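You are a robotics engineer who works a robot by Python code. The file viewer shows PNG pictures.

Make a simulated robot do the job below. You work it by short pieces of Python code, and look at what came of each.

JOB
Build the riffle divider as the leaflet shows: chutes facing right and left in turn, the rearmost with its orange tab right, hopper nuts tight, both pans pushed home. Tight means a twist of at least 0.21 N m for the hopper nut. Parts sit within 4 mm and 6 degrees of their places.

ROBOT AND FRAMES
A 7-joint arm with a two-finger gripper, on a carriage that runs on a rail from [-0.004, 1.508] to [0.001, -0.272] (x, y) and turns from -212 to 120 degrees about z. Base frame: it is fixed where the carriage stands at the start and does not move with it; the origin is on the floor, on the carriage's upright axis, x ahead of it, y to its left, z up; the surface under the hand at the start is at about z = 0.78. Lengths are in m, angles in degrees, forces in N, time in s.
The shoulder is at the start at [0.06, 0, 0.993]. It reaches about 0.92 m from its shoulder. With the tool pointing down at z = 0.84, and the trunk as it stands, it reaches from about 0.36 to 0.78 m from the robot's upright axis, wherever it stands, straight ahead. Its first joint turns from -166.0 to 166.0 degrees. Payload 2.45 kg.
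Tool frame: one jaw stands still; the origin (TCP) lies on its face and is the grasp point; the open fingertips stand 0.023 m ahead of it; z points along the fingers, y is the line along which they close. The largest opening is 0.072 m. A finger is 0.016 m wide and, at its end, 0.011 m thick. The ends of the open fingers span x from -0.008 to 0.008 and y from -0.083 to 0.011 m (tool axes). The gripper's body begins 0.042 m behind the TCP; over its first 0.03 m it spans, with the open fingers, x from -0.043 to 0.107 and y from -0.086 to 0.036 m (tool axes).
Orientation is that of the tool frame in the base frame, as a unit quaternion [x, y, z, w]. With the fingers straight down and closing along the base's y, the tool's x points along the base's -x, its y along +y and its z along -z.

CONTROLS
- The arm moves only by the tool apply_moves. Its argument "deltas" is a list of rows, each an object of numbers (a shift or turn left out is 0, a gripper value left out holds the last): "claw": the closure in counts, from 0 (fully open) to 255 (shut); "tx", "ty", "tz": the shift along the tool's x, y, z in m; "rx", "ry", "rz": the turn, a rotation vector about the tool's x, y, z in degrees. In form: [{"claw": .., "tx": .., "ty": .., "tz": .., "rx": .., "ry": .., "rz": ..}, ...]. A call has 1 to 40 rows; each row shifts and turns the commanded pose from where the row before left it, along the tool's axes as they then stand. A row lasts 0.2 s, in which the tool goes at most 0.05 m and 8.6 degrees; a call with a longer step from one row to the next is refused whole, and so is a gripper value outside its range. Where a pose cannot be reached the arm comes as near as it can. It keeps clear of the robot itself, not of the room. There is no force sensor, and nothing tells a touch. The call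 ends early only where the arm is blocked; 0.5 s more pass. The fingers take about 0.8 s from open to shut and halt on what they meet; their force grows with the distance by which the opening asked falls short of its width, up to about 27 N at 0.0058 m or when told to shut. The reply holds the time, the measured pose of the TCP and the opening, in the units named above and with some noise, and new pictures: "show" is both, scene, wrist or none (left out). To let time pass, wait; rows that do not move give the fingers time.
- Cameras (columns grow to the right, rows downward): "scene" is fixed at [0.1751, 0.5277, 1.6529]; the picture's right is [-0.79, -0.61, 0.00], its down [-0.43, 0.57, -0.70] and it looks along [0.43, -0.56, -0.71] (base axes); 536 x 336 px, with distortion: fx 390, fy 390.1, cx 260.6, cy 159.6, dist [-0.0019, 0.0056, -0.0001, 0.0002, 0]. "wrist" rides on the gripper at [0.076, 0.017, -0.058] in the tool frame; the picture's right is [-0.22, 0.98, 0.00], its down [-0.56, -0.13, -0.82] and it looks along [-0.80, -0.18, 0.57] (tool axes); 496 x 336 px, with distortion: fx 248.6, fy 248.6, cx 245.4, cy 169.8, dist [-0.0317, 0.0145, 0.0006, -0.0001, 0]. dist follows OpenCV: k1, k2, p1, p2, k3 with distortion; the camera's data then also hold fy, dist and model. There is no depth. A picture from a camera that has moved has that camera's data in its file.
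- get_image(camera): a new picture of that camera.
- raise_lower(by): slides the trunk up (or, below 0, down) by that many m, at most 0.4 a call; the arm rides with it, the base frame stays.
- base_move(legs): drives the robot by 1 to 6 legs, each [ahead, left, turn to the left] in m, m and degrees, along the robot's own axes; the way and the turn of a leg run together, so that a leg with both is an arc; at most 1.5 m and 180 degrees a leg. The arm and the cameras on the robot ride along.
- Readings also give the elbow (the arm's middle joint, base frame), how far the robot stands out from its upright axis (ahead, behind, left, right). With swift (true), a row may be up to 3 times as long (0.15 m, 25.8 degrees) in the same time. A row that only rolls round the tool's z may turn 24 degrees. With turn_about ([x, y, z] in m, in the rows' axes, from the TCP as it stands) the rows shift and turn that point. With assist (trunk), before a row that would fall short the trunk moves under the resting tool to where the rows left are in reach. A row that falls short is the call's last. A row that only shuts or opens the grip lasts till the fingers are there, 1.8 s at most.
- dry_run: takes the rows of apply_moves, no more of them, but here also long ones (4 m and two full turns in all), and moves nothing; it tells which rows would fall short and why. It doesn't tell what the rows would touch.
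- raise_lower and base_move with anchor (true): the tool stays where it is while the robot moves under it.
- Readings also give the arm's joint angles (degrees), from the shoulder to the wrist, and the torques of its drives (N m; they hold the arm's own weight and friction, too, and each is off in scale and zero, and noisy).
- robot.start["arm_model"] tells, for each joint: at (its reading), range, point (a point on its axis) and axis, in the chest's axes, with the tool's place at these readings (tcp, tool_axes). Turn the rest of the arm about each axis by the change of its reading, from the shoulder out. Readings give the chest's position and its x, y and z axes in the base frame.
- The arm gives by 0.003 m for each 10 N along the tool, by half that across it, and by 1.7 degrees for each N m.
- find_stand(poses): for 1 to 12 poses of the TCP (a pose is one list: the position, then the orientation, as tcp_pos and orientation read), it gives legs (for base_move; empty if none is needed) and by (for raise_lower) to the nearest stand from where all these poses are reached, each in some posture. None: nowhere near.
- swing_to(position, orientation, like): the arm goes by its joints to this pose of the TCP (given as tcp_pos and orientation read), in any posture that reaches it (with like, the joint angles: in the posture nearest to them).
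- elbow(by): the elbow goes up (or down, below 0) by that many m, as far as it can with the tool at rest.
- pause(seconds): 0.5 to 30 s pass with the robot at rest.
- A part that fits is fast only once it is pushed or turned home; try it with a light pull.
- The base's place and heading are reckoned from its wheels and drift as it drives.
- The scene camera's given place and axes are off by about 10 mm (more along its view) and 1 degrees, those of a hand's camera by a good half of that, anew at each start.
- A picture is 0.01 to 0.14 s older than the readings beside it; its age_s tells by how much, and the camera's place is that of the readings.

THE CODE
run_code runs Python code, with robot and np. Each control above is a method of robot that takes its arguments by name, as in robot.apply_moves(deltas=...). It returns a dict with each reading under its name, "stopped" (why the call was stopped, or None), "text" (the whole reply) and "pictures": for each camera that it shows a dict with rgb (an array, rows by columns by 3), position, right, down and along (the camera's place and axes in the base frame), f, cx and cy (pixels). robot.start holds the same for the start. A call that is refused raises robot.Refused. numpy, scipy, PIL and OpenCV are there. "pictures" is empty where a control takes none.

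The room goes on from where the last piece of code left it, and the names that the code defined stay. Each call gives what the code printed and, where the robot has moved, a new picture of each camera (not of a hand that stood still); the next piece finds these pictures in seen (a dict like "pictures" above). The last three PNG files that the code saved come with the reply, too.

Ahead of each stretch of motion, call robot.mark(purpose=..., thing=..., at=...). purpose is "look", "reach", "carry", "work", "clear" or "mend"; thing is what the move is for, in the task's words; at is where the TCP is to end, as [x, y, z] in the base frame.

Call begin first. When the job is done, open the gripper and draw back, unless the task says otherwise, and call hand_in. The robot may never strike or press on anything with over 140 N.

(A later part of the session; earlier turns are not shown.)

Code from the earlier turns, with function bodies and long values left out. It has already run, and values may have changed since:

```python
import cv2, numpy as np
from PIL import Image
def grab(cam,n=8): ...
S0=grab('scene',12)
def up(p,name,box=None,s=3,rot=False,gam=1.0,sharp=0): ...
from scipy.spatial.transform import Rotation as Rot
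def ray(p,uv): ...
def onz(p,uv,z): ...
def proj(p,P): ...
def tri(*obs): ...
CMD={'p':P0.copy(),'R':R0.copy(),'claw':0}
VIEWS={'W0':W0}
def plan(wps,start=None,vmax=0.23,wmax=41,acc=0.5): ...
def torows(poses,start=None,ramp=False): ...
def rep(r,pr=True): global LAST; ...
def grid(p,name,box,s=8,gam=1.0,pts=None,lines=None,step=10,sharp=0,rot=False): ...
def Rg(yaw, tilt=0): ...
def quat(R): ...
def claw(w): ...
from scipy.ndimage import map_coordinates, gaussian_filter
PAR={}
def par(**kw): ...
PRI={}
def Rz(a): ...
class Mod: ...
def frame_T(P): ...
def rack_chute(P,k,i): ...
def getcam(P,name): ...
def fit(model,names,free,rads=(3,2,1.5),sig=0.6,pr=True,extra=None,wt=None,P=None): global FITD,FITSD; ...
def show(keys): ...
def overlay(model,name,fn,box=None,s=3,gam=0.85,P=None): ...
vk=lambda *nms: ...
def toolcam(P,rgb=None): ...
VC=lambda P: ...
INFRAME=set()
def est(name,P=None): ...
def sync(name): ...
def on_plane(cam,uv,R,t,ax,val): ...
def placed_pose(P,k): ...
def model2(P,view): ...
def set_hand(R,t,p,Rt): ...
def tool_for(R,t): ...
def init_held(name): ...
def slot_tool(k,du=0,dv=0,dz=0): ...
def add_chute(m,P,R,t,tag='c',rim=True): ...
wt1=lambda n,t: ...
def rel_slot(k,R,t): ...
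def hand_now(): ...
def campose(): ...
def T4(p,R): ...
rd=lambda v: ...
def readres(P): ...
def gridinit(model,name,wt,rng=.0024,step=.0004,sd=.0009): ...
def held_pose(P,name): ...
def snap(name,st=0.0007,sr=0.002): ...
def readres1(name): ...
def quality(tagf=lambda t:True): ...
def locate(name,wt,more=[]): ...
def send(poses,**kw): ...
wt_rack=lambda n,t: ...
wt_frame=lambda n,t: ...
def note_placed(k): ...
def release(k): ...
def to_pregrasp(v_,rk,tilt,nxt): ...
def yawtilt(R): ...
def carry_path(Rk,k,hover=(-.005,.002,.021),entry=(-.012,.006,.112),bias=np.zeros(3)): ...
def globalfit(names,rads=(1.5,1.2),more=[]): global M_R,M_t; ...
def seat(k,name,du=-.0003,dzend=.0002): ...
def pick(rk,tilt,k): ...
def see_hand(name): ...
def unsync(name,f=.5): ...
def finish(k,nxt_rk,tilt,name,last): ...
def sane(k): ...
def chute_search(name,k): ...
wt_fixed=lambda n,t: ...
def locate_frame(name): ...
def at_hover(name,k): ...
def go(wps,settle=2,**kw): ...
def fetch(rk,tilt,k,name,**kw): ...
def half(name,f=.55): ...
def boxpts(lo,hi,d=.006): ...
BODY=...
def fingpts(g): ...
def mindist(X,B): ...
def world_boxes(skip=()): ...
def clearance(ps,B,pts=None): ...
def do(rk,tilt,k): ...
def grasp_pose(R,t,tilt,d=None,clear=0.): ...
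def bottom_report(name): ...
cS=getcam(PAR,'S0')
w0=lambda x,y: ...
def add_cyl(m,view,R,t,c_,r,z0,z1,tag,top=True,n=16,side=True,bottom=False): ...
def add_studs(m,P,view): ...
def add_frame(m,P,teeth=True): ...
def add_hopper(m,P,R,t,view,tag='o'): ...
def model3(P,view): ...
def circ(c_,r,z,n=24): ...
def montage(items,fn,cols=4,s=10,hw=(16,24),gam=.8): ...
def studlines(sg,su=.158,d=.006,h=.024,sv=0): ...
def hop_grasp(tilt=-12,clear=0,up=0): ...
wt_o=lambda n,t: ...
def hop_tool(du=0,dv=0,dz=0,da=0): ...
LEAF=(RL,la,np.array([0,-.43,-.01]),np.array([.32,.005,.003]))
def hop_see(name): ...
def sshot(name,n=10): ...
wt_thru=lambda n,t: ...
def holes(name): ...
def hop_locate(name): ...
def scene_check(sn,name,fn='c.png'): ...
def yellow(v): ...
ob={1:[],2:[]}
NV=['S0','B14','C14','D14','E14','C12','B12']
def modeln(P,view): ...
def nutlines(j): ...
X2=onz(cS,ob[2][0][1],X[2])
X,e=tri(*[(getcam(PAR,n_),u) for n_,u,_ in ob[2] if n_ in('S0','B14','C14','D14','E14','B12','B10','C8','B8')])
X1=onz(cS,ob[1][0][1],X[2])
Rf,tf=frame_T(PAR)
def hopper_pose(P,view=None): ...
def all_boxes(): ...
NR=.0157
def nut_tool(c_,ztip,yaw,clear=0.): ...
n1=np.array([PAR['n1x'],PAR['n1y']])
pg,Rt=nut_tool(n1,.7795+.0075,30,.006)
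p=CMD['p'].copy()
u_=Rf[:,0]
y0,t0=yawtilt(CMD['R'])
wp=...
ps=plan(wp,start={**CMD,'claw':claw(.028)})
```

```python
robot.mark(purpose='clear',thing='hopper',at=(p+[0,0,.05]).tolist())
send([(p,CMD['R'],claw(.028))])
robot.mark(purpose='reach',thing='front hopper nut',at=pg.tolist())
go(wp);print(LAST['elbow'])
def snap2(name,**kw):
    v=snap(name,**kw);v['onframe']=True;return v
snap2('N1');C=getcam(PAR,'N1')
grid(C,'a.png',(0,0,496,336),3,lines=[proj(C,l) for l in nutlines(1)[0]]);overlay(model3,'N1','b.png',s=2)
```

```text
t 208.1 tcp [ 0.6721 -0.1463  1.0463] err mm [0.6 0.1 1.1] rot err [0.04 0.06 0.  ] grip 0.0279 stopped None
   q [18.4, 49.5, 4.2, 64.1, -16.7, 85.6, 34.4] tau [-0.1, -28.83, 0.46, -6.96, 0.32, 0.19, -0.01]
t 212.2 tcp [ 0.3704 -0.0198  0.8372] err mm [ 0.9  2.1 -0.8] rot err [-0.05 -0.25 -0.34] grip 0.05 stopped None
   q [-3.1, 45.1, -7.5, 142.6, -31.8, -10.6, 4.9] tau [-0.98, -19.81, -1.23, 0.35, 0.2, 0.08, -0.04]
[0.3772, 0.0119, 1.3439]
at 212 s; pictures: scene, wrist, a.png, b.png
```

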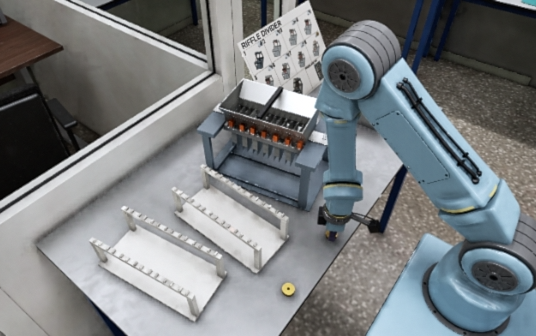

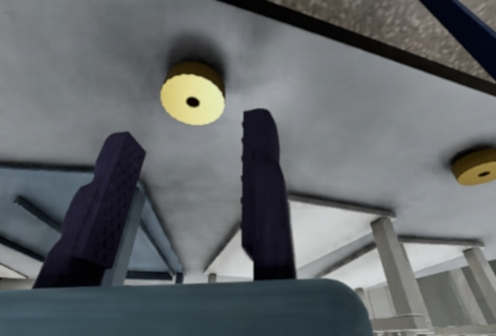

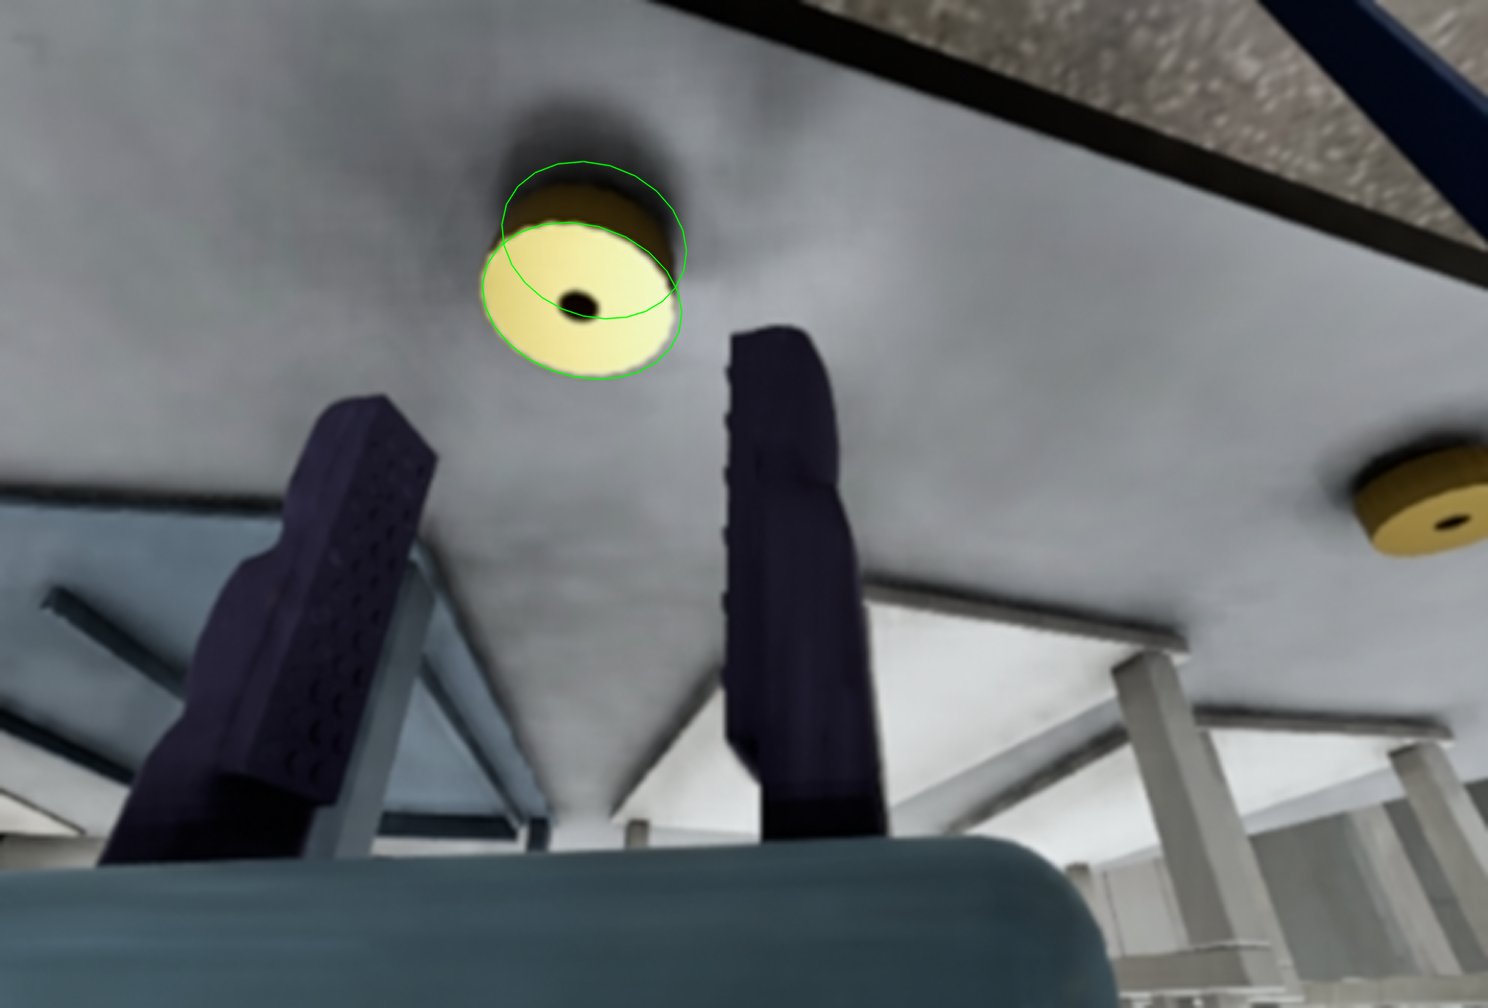

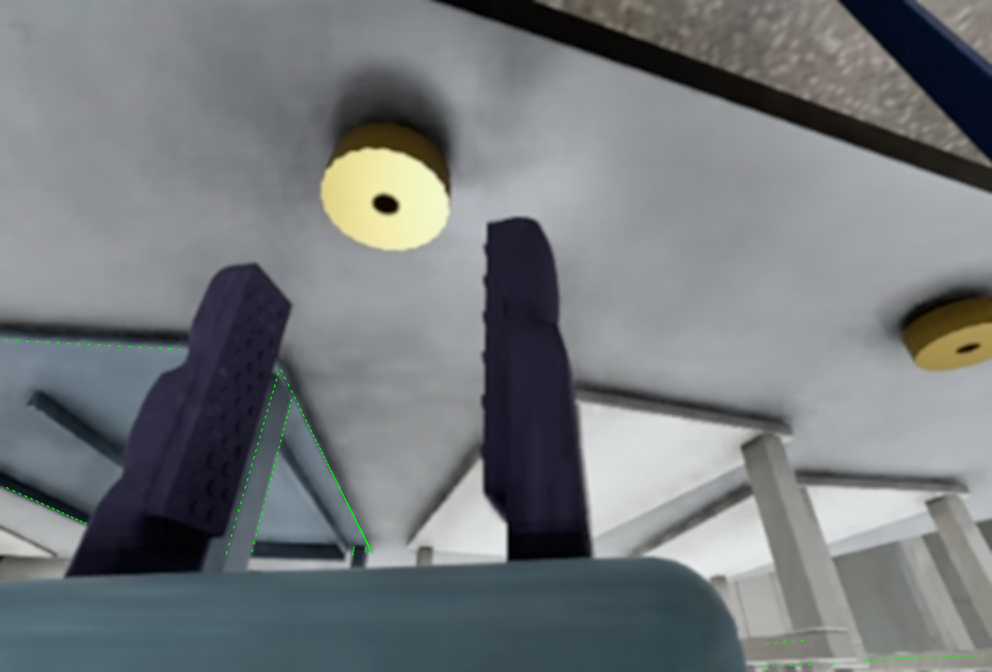

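```python
par(nb=(.006,.003),nhole=(.003,.001))
def add_nut(m,P,view,R,t,tag='nut'):
    add_cyl(m,view,R,t,(0,0),P['nr'],P['nb'],P['nh'],tag,n=16,bottom=True)
    add_cyl(m,view,R,t,(0,0),P['nhole'],P['nb'],P['nh'],tag+'h',n=6,side=False)
def modeln(P,view):
    m=Mod()
    for j in VIEWS[view].get('nuts',(1,2)): add_nut(m,P,view,np.eye(3),np.array([P['n%dx'%j],P['n%dy'%j],P['nz']]))
    return m
fit(model3,['N1'],vk('N1'),rads=(2.5,1.5),wt=lambda n,t:t in('post','plate'),extra=readres1('N1'));show(vk('N1'))
NK=['n1x','n1y','n2x','n2y','nr','nh','nb','nhole']
fit(modeln,['N1','S0','B14','C14','D14','E14','B12'],NK,rads=(3,2,1.5));show(NK)
overlay(modeln,'N1','a.png',(140,30,260,140),8);overlay(modeln,'N1','b.png',(430,130,496,200),8);sync('N1')
```

```text
[('N1', 121, 0.44)]
N1_0=0.12(0.42)  N1_1=-0.47(0.27)  N1_2=0.87(0.37)  N1_3=1.61(1.25)  N1_4=1.25(1.08)  N1_5=1.74(1.06)
Traceback (most recent call last):
  File "code78", line 12, in <module>
    fit(modeln,['N1','S0','B14','C14','D14','E14','B12'],NK,rads=(3,2,1.5));show(NK)
    ~~~^^^^^^^^^^^^^^^^^^^^^^^^^^^^^^^^^^^^^^^^^^^^^^^^^^^^^^^^^^^^^^^^^^^^
  File "code11", line 128, in fit
    m=model(P,nm);cam=getcam(P,nm);ei,tt,u,nr=samples(m,cam,nm);off,ok,w_=search(nm,m,ei,u,nr,rad)
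                                              ~~~~~~~^^^^^^^^^^
  File "code11", line 94, in samples
    ei=np.array(ei);tt=np.array(tt)[:,None];X=V[E[ei,0]]*(1-tt)+V[E[ei,1]]*tt
                                                ~^^^^^^
IndexError: arrays used as indices must be of integer (or boolean) type
at 212 s; pictures: none, as the robot has not moved
```

```python
import inspect
print({k:round(PAR[k],5) for k in ['n1x','n1y','n2x','n2y','nr','nh','nz','nb','nhole']}, NR)
VIEWS['N1']['nuts']=(1,)
bak=dict(PAR)
fit(modeln,['N1'],['n1x','n1y','nr','nh','nb','nhole'],rads=(3,2,1.5))
print({k:(round(PAR[k],5),round(FITSD[k],5)) for k in FITSD})
print(est('N1'))
u=proj(getcam(PAR,'N1'),np.array([[PAR['n1x'],PAR['n1y'],0.79]]))[0].round().astype(int);print(u)
overlay(modeln,'N1','/tmp/a.png',box=(u[0]-70,u[1]-60,u[0]+70,u[1]+60),s=7)
up(VIEWS['N1'],'/tmp/b.png',s=2)
sc=grab('scene',6);up(sc,'/tmp/c.png',s=2)
print(robot.start.keys())
```

```text
{'n1x': np.float64(0.38034), 'n1y': np.float64(-0.04072), 'n2x': np.float64(0.38329), 'n2y': np.float64(0.156), 'nr': np.float64(0.01553), 'nh': np.float64(0.01576), 'nz': 0.7795, 'nb': 0.006, 'nhole': 0.003} 0.0157
[('N1', 62, 0.13)]
{'n1x': (np.float64(0.3817), np.float64(0.00183)), 'n1y': (np.float64(-0.04168), np.float64(0.00011)), 'nr': (np.float64(0.01541), np.float64(0.00035)), 'nh': (np.float64(0.01468), np.float64(0.00209)), 'nb': (np.float64(0.00519), np.float64(0.00229)), 'nhole': (np.float64(0.00346), np.float64(0.00027))}
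(array([ 0.3707, -0.0186,  0.8364]), array([[-0.8678, -0.4969,  0.0023],
       [-0.4969,  0.8678, -0.0005],
       [-0.0018, -0.0016, -1.    ]]))
[194  96]
dict_keys(['stopped', 'text', 'time', 'tcp_pos', 'orientation', 'grip_width', 'joint angles', 'joint torques', 'elbow', 'trunk travel left (down, up)', 'robot x, y, heading', 'stands out', 'chest position', 'chest axes', 'pictures', 'arm_model'])
at 212 s; pictures: a.png, b.png, c.png
```

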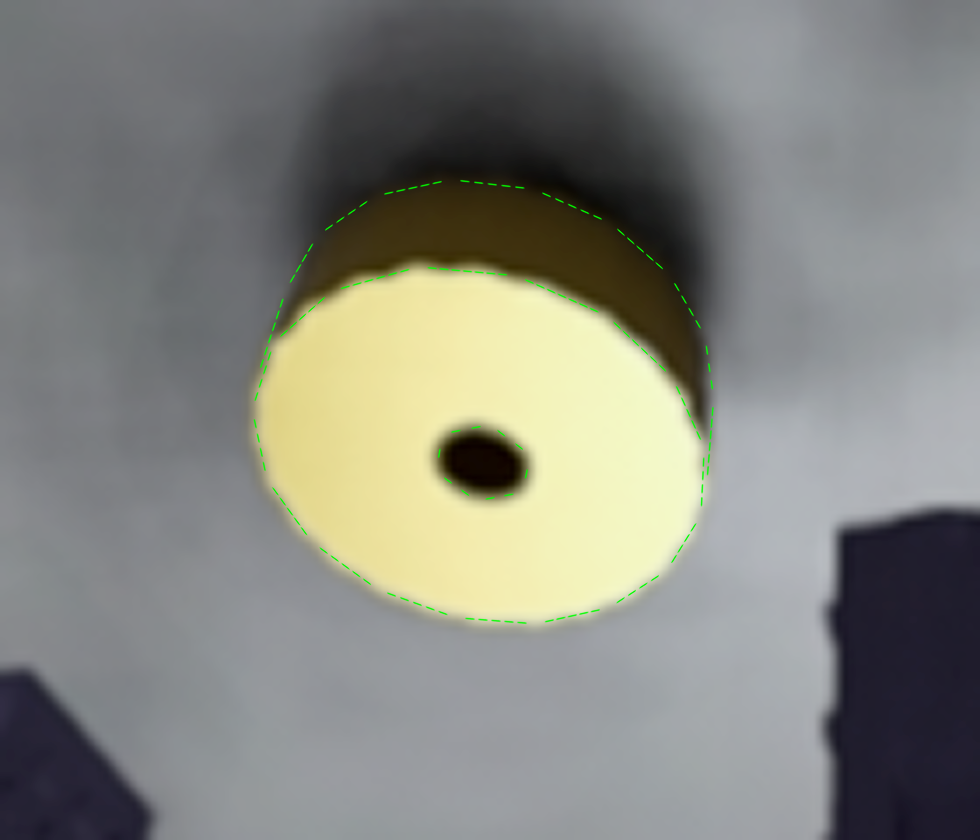

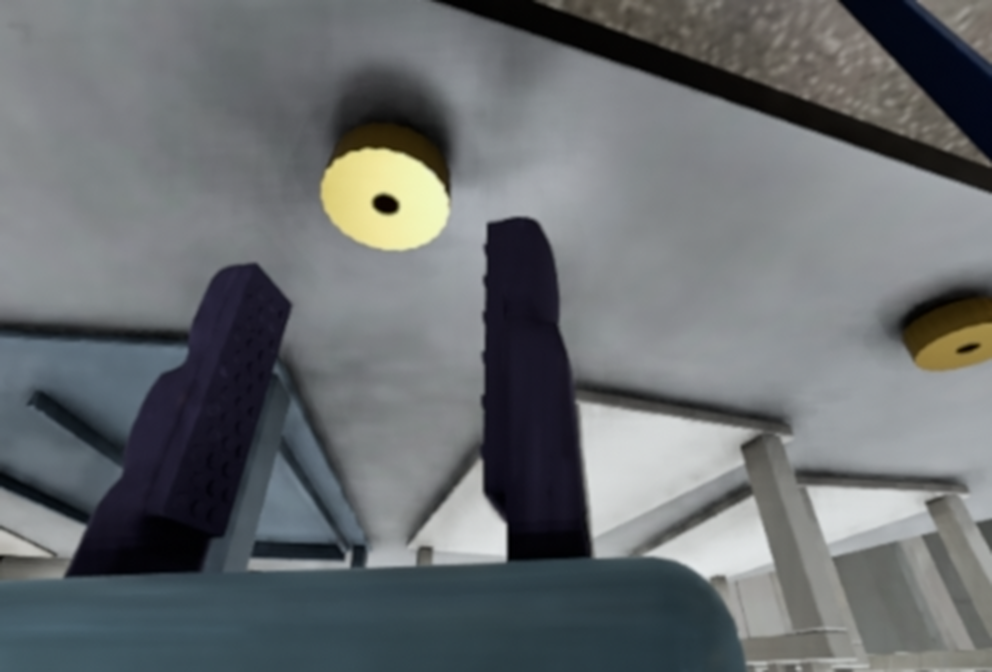

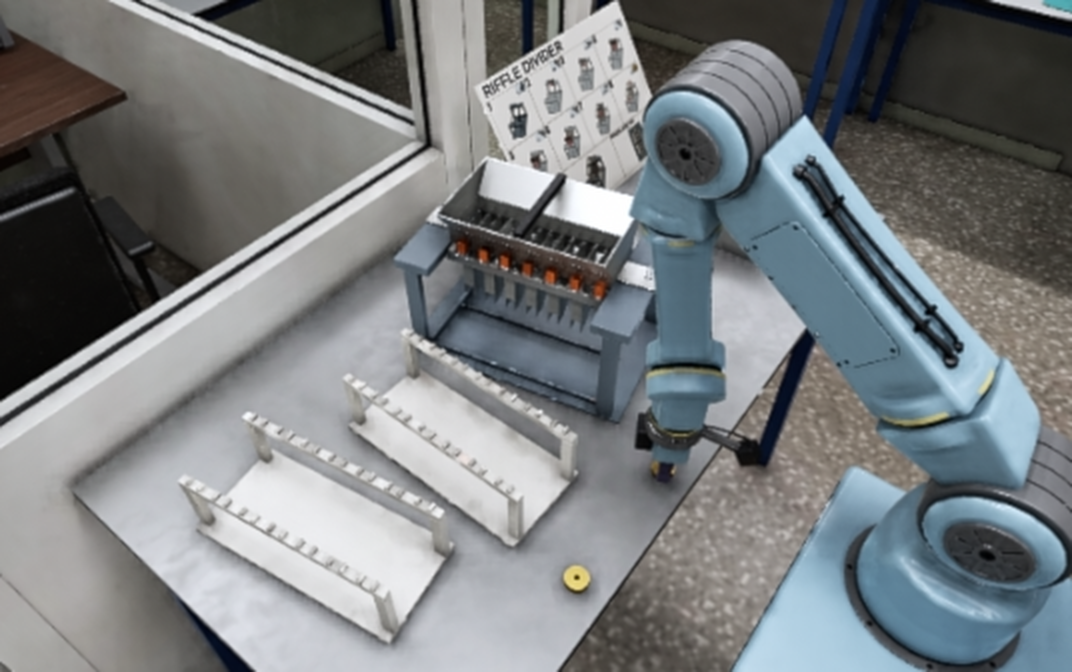

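```python
PAR['nh']=0.0158
fit(modeln,['N1'],['n1x','n1y','nr','nb','nhole'],rads=(2,1.5))
print({k:(round(PAR[k],5),round(FITSD[k],5)) for k in FITSD})
p,R=est('N1');print('nut in tool',R.T@(np.array([PAR['n1x'],PAR['n1y'],PAR['nz']+PAR['nh']])-p))
v=VIEWS['N1'];print('read',v['tp'],'cmd',v['cp'],'est',p,[round(PAR[k],4) for k in vk('N1')])
print(robot.start['arm_model'])
print({k:LAST[k] for k in ['stands out','chest position','chest axes','robot x, y, heading','elbow']})
print(BODY)
```

```text
[('N1', 62, 0.13)]
{'n1x': (np.float64(0.38073), np.float64(0.00014)), 'n1y': (np.float64(-0.04166), np.float64(0.00011)), 'nr': (np.float64(0.01522), np.float64(0.0001)), 'nb': (np.float64(0.00637), np.float64(0.00047)), 'nhole': (np.float64(0.00342), np.float64(0.00026))}
nut in tool [ 0.0028 -0.0249  0.0411]
read [ 0.3704 -0.0198  0.8372] cmd [ 0.3695 -0.0219  0.838 ] est [ 0.3707 -0.0186  0.8364] [np.float64(0.0001), np.float64(-0.0005), np.float64(0.0009), np.float64(0.0016), np.float64(0.0013), np.float64(0.0017)]
{'at': [64.21, 6.87, 17.67, 93.06, -31.28, 96.36, -75.48], 'range': [[-164.0, 164.0], [-84.0, 118.0], [-147.0, 147.0], [2.0, 147.0], [-164.0, 164.0], [-164.0, 164.0], [-172.0, 172.0]], 'point': [[0.06, 0.0, -0.1684], [0.06, 0.0, 0.0], [0.0663, -0.0131, 0.1209], [0.1073, -0.0712, 0.3986], [0.1814, -0.1508, 0.419], [0.3315, -0.3079, 0.3823], [0.3315, -0.3079, 0.3123]], 'axis': [[0.0, 0.0, -1.0], [0.9004, 0.4351, 0.0], [0.052, -0.1077, 0.9928], [0.7269, 0.6858, 0.0363], [0.6811, -0.713, -0.1668], [0.8388, 0.2166, -0.4996], [0.0006, 0.0001, -1.0]], 'slides': [False, False, False, False, False, False, False], 'tcp': [0.3316, -0.3079, 0.2007], 'tool_axes': [[-1.0, 0.0007, -0.0006], [0.0007, 1.0, 0.0001], [0.0006, 0.0001, -1.0]]}
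{'stands out': [0.455, 0.228, 1.718, 0.482], 'chest position': [-0.0001, -0.0004, 1.0839], 'chest axes': [[1.0, 0.0, 0.0001], [0.0, 1.0, 0.0], [-0.0001, 0.0, 1.0]], 'robot x, y, heading': [-0.0027, -0.0, 0.1], 'elbow': [0.3772, 0.0119, 1.3439]}
[[-0.043  -0.086  -0.072 ]
 [-0.043  -0.086  -0.066 ]
 [-0.043  -0.086  -0.06  ]
 ...
 [ 0.05    0.05   -0.0953]
 [ 0.05    0.05   -0.0836]
 [ 0.05    0.05   -0.072 ]]
at 212 s; pictures: none, as the robot has not moved
```

```python
half('N1',0.85)
print(CMD)
c1=np.array([PAR['n1x'],PAR['n1y']])
NR=0.0153
p,R=nut_tool(c1,0.7795+0.0075,30,clear=0.0012)
robot.mark(purpose='reach',thing='front hopper nut',at=[float(x) for x in p])
p1=p+R@np.array([0,0.002,-0.012])
ps=plan([dict(p=p1,R=R,claw=claw(0.042),v=0.08,blend=0.008),dict(p=p,R=R,claw=claw(0.040),v=0.05)])
ps+= [ps[-1]]+[(p,R,claw(0.022))]*2
send(ps)
snap('N2');up(VIEWS['N2'],'/tmp/a.png',s=2)
```

```text
{'p': array([ 0.3705, -0.0191,  0.8366]), 'R': array([[-0.8675, -0.4974,  0.002 ],
       [-0.4974,  0.8675, -0.0004],
       [-0.0015, -0.0014, -1.    ]]), 'claw': 78}
t 214.1 tcp [ 0.3698 -0.0272  0.8094] err mm [-2.7  0.2 -0.6] rot err [-0.28  0.16  0.13] grip 0.0287 stopped None
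   q [-3.5, 50.1, -9.7, 140.9, -30.4, -14.7, 4.3] tau [-0.28, -19.62, -1.43, 0.09, 0.08, -0.02, 0.01]
at 214 s; pictures: scene, wrist, a.png
```

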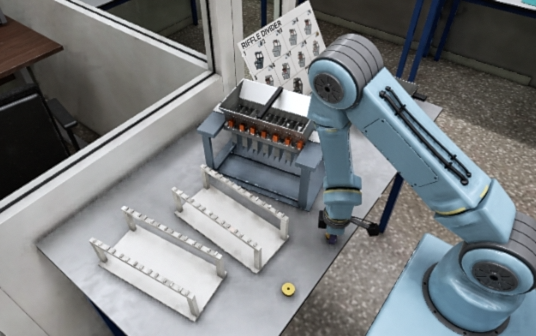

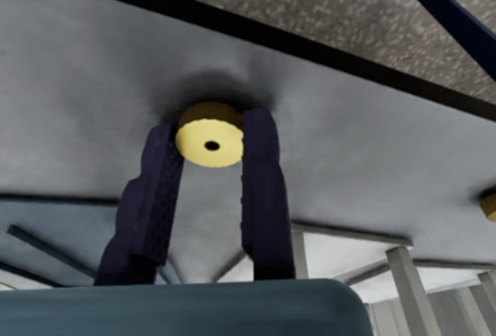

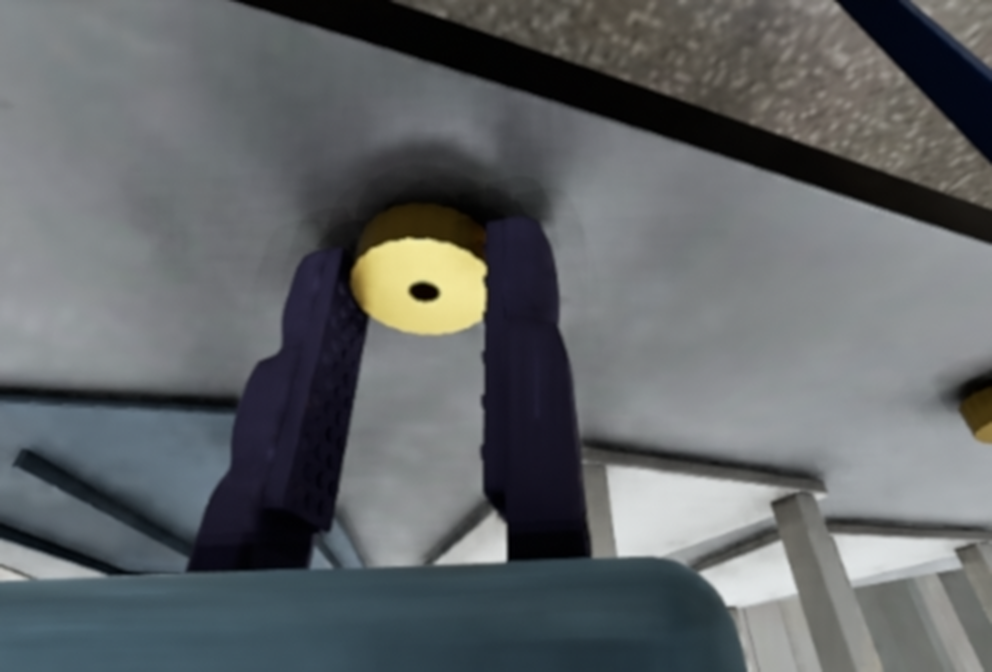

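```python
def handcam(name):
    v=VIEWS[name];tc=dict(toolcam(PAR));tc['rgb']=v['rgb'];return tc
tc=handcam('N2')
print({k:tc[k] for k in tc if k!='rgb'})
def edgepts(v,c0,r0,r1,angs,ch='y'):
    im=v['rgb'].astype(np.float32);g=gaussian_filter((im[...,0]+im[...,1])/2 if ch=='l' else (im[...,0]+im[...,1])/2-0.3*im[...,2],0.5)
    out=[]
    for a in angs:
        rr=np.arange(r0,r1,.1);d=np.array([np.cos(a),np.sin(a)]);q=c0+rr[:,None]*d
        s=map_coordinates(g,[q[:,1],q[:,0]],order=1);ds=np.gradient(gaussian_filter(s,4))
        out.append((q[np.abs(ds).argmax()],np.abs(ds).max()*10))
    return np.array([o[0] for o in out]),np.array([o[1] for o in out])
v=VIEWS['N2'];c0=np.array([212,145.7])
ang=np.radians(np.arange(0,360,5.))
E,S=edgepts(v,c0,15,42,ang);Hh,Sh=edgepts(v,c0,2,11,ang)
im=cv2.resize(v['rgb'][90:180,160:260],None,fx=10,fy=10,interpolation=cv2.INTER_LANCZOS4).copy()
for e in np.r_[E,Hh]: cv2.circle(im,tuple(np.round((e-[160,90]+.5)*10).astype(int)),2,(0,255,0),-1)
Image.fromarray(im).save('/tmp/a.png')
from scipy.optimize import least_squares
def circfit(tc,pts,z):
    X=np.array([onz(tc,u,z) for u in pts]).reshape(-1,3)[:,:2]
    r=least_squares(lambda x:np.linalg.norm(X-x[:2],axis=1)-x[2],np.r_[X.mean(0),.01],loss='soft_l1',f_scale=2e-4);return r.x,np.std(r.fun)
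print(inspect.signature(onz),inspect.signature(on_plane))
ok=E[:,0]<241
for z in(.013,.014,.015,.016):
    print(z,circfit(tc,E[ok],z),circfit(tc,Hh,z))
for u in [(553,250),(558,322),(574,385),(580,460),(590,550),(487,222),(485,490),(510,555),(298,258),(283,345),(255,368),(232,455),(215,490),(192,565),(342,250),(268,505)]:
    d=ray(tc,np.array(u)/2.).reshape(3);t=(0.008-tc['position'][0])/d[0];print(u,np.round(tc['position']+t*d,4))
```

```text
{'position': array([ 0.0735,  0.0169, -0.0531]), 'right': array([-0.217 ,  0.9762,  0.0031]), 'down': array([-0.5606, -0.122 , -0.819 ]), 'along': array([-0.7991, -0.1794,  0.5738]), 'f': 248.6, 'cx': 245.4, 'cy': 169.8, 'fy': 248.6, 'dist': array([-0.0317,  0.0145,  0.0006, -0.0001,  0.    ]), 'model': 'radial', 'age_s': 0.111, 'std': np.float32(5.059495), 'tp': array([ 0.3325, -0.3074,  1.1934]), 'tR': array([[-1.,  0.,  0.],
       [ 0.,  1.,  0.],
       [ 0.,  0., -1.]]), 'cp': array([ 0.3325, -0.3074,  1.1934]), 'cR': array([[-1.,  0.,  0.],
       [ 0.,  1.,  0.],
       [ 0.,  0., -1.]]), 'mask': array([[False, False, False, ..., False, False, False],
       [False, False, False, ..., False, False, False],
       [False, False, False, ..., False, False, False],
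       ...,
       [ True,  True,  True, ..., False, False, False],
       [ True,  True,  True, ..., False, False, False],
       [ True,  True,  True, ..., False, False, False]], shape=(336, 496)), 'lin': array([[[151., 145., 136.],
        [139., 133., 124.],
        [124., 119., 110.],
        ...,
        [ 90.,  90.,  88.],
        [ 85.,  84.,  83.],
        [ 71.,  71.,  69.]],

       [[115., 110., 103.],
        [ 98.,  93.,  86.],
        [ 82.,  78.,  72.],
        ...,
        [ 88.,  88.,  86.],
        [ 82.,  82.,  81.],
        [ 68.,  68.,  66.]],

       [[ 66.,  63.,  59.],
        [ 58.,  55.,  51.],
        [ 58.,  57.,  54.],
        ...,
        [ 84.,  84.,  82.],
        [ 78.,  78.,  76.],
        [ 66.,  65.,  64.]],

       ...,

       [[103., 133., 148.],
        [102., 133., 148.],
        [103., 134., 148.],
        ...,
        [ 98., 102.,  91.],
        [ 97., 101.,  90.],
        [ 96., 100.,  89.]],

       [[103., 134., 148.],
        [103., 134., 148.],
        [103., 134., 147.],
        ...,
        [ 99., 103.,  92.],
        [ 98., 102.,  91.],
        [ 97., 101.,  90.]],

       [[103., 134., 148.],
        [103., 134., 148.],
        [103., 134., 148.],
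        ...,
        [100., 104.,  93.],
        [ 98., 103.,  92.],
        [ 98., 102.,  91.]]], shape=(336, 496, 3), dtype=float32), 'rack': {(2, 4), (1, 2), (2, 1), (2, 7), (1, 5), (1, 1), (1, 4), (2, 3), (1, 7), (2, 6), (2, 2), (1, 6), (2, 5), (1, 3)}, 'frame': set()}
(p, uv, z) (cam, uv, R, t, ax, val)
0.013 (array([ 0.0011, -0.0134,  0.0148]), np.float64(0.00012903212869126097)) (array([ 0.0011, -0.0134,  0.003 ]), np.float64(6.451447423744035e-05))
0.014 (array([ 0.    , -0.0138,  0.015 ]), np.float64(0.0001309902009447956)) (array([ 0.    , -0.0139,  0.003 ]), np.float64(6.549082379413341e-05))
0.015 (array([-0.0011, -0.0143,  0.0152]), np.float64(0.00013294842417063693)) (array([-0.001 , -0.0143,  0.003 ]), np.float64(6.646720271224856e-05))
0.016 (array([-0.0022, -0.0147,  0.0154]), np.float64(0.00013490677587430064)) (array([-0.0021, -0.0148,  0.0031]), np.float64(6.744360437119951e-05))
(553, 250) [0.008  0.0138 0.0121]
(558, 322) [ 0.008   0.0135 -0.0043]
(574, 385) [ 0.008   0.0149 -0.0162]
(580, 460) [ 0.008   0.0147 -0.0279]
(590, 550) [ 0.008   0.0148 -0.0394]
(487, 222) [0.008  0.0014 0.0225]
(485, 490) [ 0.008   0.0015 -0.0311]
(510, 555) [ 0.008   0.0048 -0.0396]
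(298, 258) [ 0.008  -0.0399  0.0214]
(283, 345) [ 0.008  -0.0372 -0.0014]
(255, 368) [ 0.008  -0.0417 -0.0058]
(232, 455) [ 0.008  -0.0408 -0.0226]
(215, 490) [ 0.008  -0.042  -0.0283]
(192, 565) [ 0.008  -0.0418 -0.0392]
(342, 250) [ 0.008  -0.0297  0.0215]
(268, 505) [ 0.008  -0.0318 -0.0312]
at 214 s; pictures: a.png
```

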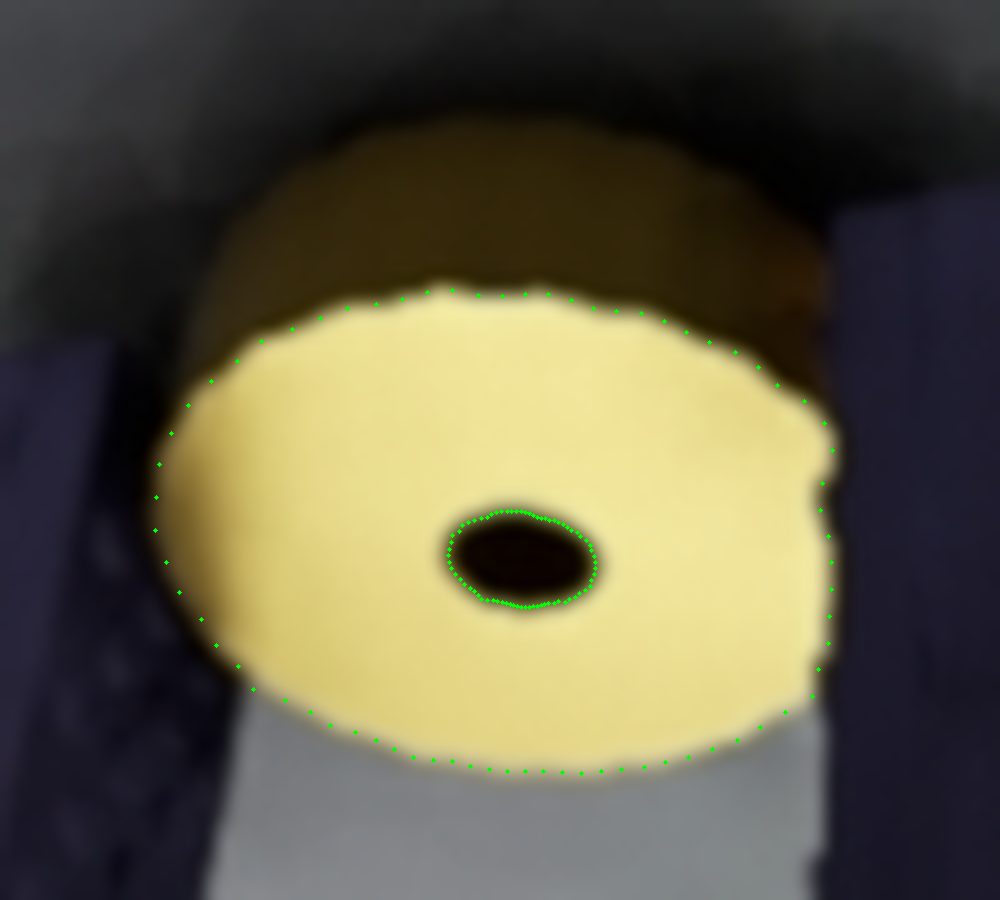

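```python
CMD['p']=CMD['p']+np.array([-0.0012,0,0])
B=all_boxes()
Rf,tf=frame_T(PAR)
stF=Rf@np.array([-PAR['su'],PAR['sv'],0])+tf;stR=Rf@np.array([PAR['su2'],PAR['sv2'],0])+tf;print(stF,stR,PAR['zb'],PAR['sh'])
wps=[dict(p=CMD['p']+[0,0,0.06],R=Rg(30),blend=0.03),dict(p=[0.405,-0.035,0.99],R=Rg(75),blend=0.06),dict(p=[0.475,-0.055,1.05],R=Rg(140))]
ps=plan(wps);print(len(ps),clearance(ps,B))
print(robot.dry_run(deltas=torows(ps))['text'])
ps2=[(ps[-1][0]+[0,-d,0],ps[-1][1],ps[-1][2]) for d in np.linspace(0,.125,8)]
print(clearance([(p,R,claw(.029)) for p,R,c in ps2],B))
```

```text
[ 0.5083 -0.1777  0.    ] [ 0.8213 -0.1112  0.    ] 0.9615555863892269 0.0255
17 [(35, 81), (33, 89), (10, 75), (8, 66), (13, 60), (31, 54), (48, 47), (46, 39), (34, 35), (30, 36), (38, 42), (48, 47), (53, 51), (49, 55), (54, 60), (59, 64), (61, 62)]
every row is in reach
[(61, 62), (61, 52), (61, 39), (61, 28), (61, 24), (61, 28), (61, 31), (61, 35)]
at 214 s; pictures: scene, wrist
```

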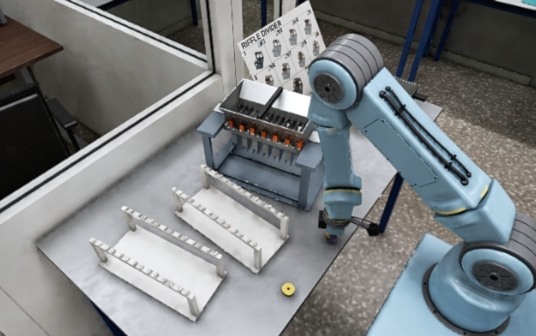

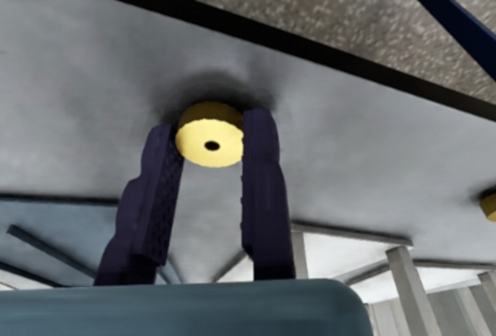

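```python
wps=[dict(p=CMD['p']+[-0.002,0.004,0.125],R=Rg(36),blend=0.035),dict(p=[0.41,-0.035,1.01],R=Rg(85),blend=0.05),dict(p=[0.475,-0.055,1.05],R=Rg(140))]
ps=plan(wps);cl=clearance(ps,B);print(len(ps),cl)
d=robot.dry_run(deltas=torows(ps))['text'];print(d)
assert min(c[0] for c in cl)>=14 and 'every row' in d
robot.mark(purpose='carry',thing='front hopper nut',at=[0.498,-0.188,1.02])
send(ps)
r=robot.base_move(legs=[[0,-0.125,0]]);print(r['text'])
```

```text
18 [(34, 81), (33, 89), (18, 82), (18, 78), (34, 71), (46, 64), (57, 58), (60, 51), (50, 45), (40, 43), (39, 45), (47, 49), (55, 53), (57, 56), (52, 58), (56, 62), (59, 64), (61, 62)]
every row is in reach
t 218.1 tcp [ 0.4759 -0.054   1.0505] err mm [0.9 1.  0.5] rot err [-0.14  0.29  0.01] grip 0.0287 stopped None
   q [50.8, 31.5, 57.5, 118.3, -51.1, 58.0, -128.0] tau [-1.09, -16.32, 4.06, -6.02, -0.01, -0.11, -0.04]
time: 219.6
tcp_pos: [0.4758, -0.1755, 1.0501]
orientation: [0.94, -0.342, -0.001, 0.003]
grip_width: 0.0287
joint angles: [50.7, 31.5, 57.5, 118.3, -51.1, 58.0, -127.9]
joint torques: [-0.15, -16.17, 4.13, -5.86, 0.17, -0.15, -0.11]
elbow: [0.2311, -0.2809, 1.4186]
trunk travel left (down, up): [-0.566, 0.024]
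robot x, y, heading: [0.0016, -0.1205, 0.3]
stands out: [0.549, 0.228, 1.84, 0.36]
chest position: [0.0006, -0.1225, 1.0834]
chest axes: [[1.0, 0.0024, 0.0], [-0.0024, 1.0, 0.0001], [0.0, -0.0001, 1.0]]
at 220 s; pictures: scene, wrist
```

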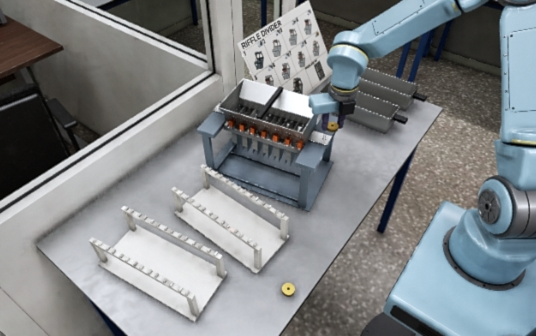

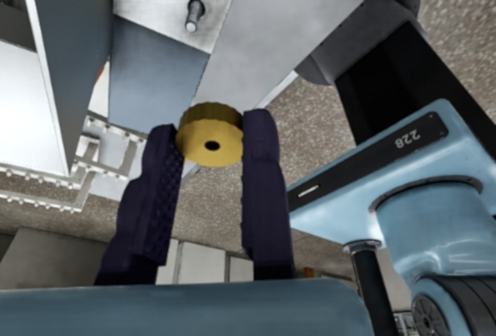

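```python
PAR0=dict(PAR);TRUE0=(PAR['fx'],PAR['fy'],PAR['fa'])
CMD['p']=np.array(r['tcp_pos'])-np.array([0.0004,0.0005,0.0002]);CMD['R']=Rz(-0.0024)@CMD['R'];rep(r)
snap2('N3')
overlay(model3,'N3','/tmp/a.png',s=3)
```

```text
t 219.6 tcp [ 0.4758 -0.1755  1.0501] err mm [0.4 0.5 0.2] rot err [-0.28  0.23  0.15] grip 0.0287 stopped None
   q [50.7, 31.5, 57.5, 118.3, -51.1, 58.0, -127.9] tau [-0.15, -16.17, 4.13, -5.86, 0.17, -0.15, -0.11]
at 220 s; pictures: a.png
```

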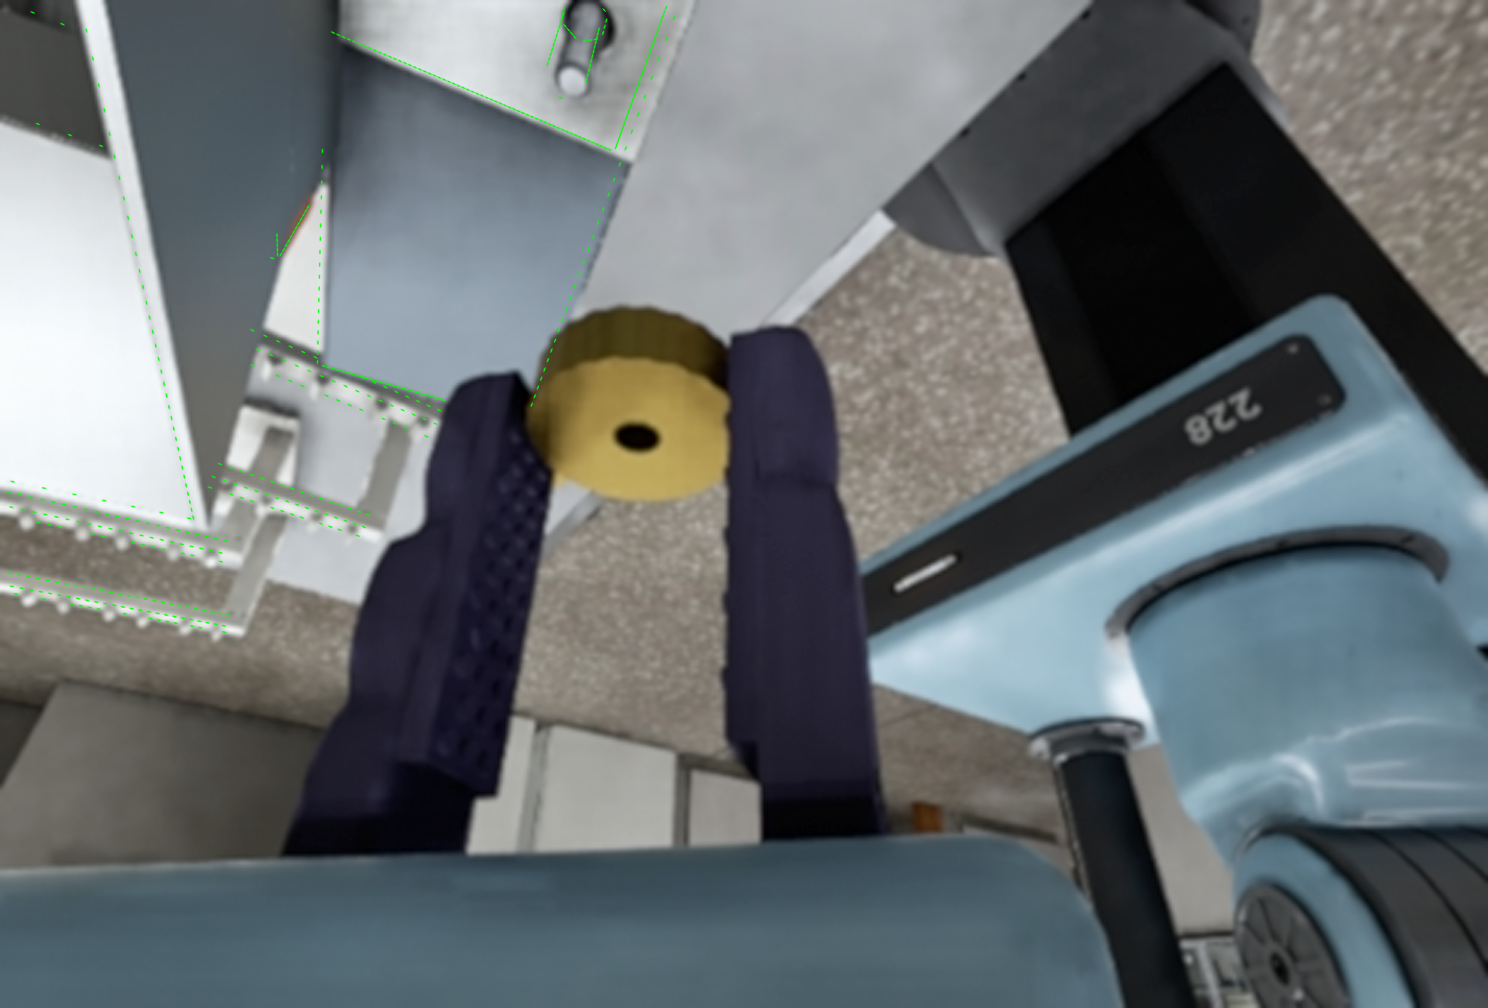

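```python
VIEWS['N3']['racks']=False
m=model3(PAR,'N3');print(set(m.tag))
wtN=lambda n,t:t in('beam','stud','studtop') or (t[0]=='o' and t not in('ohole',))
for k,s_ in(('fx',.003),('fy',.003),('fa',.003)): par(**{k:(PAR[k],s_)})
fit(model3,['N3'],vk('N3')+['fx','fy','fa'],rads=(6,5,4,3,2,1.5),wt=wtN,extra=readres1('N3'))
print([round(PAR[k]-PAR0[k],4) for k in('fx','fy','fa')],np.round([PAR[k] for k in vk('N3')],4))
overlay(model3,'N3','/tmp/a.png',box=(0,0,260,190),s=5)
```

```text
{'oknee', 'oear', 'ridge', 'orim', 'obar', 'beam', 'prim', 'studtop', 'post', 'oholetop', 'ptab', 'stud', 'oneck', 'rail', 'tooth', 'plug', 'plate'}
[('N3', 160, 0.3)]
[np.float64(-0.0015), np.float64(-0.0002), np.float64(-0.0018)] [ 0.0004  0.0002 -0.0008  0.0002 -0.0013 -0.0001]
at 220 s; pictures: a.png
```

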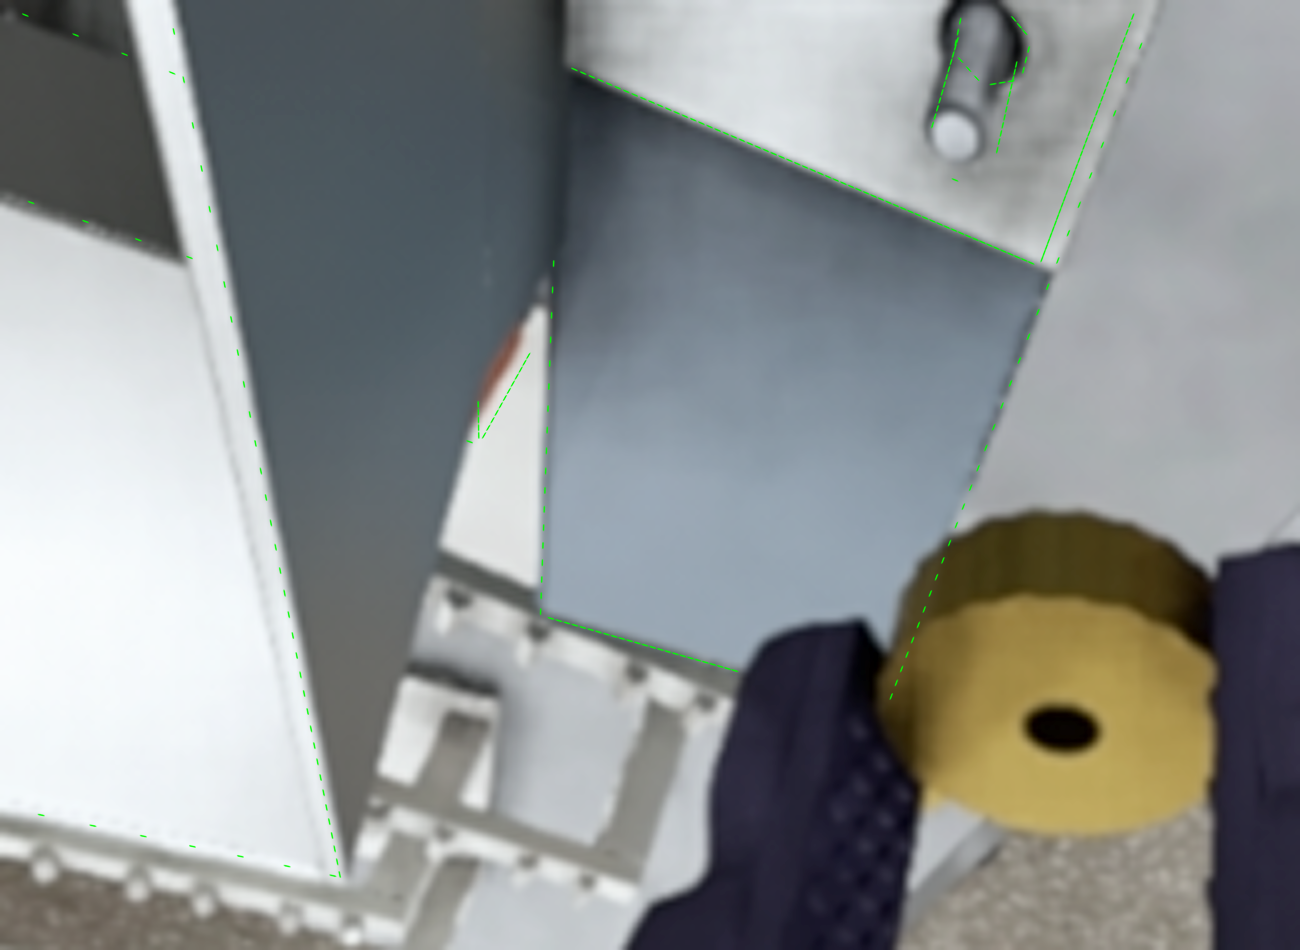

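```python
grid(getcam(PAR,'N3'),'/tmp/a.png',(175,0,225,45),20,gam=0.9)
C=getcam(PAR,'N3');Rf,tf=frame_T(PAR)
for h in(.020,.022,.024,.0255):
    X=onz(C,np.array([190.6,26.2]),PAR['zb']+h).reshape(3);print(h,X,Rf.T@(X-tf))
X=onz(C,np.array([196.0,6.2]),PAR['zb']+.004).reshape(3);print('hole',X,Rf.T@(X-tf))
print({k:round(PAR[k],4) for k in['su','sv','sd','sh','eh','ed','el','et','ew','ou','ov','oa','oz','hl']})
```

```text
0.02 [ 0.5074 -0.1764  0.9816] [-0.1591  0.0011  0.9816]
0.022 [ 0.5076 -0.1773  0.9836] [-0.1591  0.0001  0.9836]
0.024 [ 0.5079 -0.1783  0.9856] [-0.1591 -0.0009  0.9856]
0.0255 [ 0.508  -0.1791  0.9871] [-0.1591 -0.0016  0.9871]
hole [ 0.5079 -0.1788  0.9656] [-0.1591 -0.0014  0.9656]
{'su': 0.16, 'sv': 0, 'sd': 0.006, 'sh': 0.0255, 'eh': 0.16, 'ed': 0.008, 'el': np.float64(0.1717), 'et': 0.004, 'ew': np.float64(0.0202), 'ou': -0.0003, 'ov': -0.0007, 'oa': 0, 'oz': 0, 'hl': np.float64(0.1212)}
at 220 s; pictures: a.png
```

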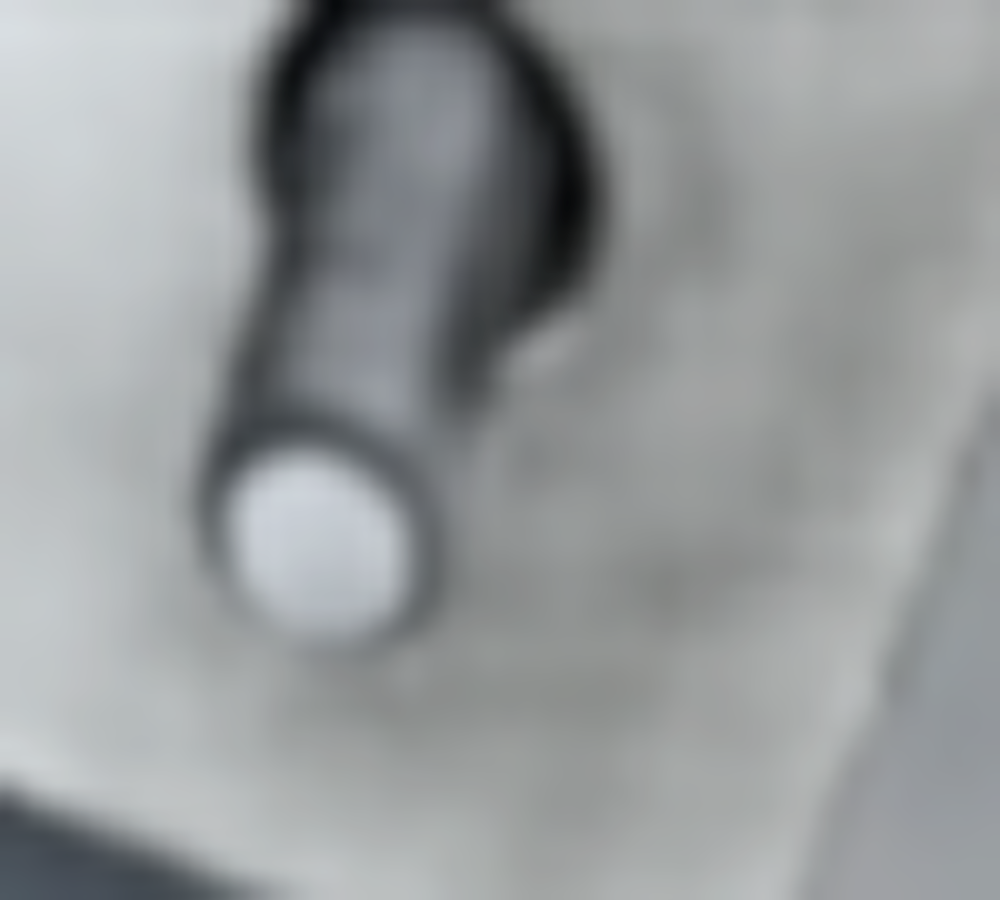

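```python
sync('N3')
ST=np.array([0.5080,-0.1789]);NA=np.array([-0.0007,-0.0141,0.0147]);NH=0.0158
def nutpose(c_,zbot,yaw,na=None):
    na=NA if na is None else na
    R=Rg(yaw);return np.array([c_[0],c_[1],zbot+NH])-R@na,R
ZT=PAR['zb']+PAR['sh']
p,R=nutpose(ST,ZT+0.016,150);print(p)
ps=plan([dict(p=p,R=R,v=0.08)]);print(clearance([(a,b_,claw(.029)) for a,b_,c_ in ps],all_boxes()))
send(ps+[ps[-1]]*3)
snap2('N4');VIEWS['N4']['racks']=False
overlay(model3,'N4','/tmp/a.png',box=(60,0,300,180),s=5)
```

```text
N3 seen-cmd mm [ 0.1  0.3 -0.7] deg [-0.25  0.25  0.16] | seen-read [-0.3 -0.2 -0.9] [0.03 0.02 0.01]
[ 0.5016 -0.1915  1.0336]
[(57, 30), (52, 23), (46, 16), (44, 14)]
t 221.0 tcp [ 0.5028 -0.1911  1.0337] err mm [1.2 0.4 0.1] rot err [ 0.19 -0.17 -0.27] grip 0.0287 stopped None
   q [49.6, 36.5, 56.1, 114.1, -55.4, 59.3, -137.6] tau [-0.35, -18.54, 4.67, -5.35, 0.14, -0.15, -0.04]
at 221 s; pictures: scene, wrist, a.png
```

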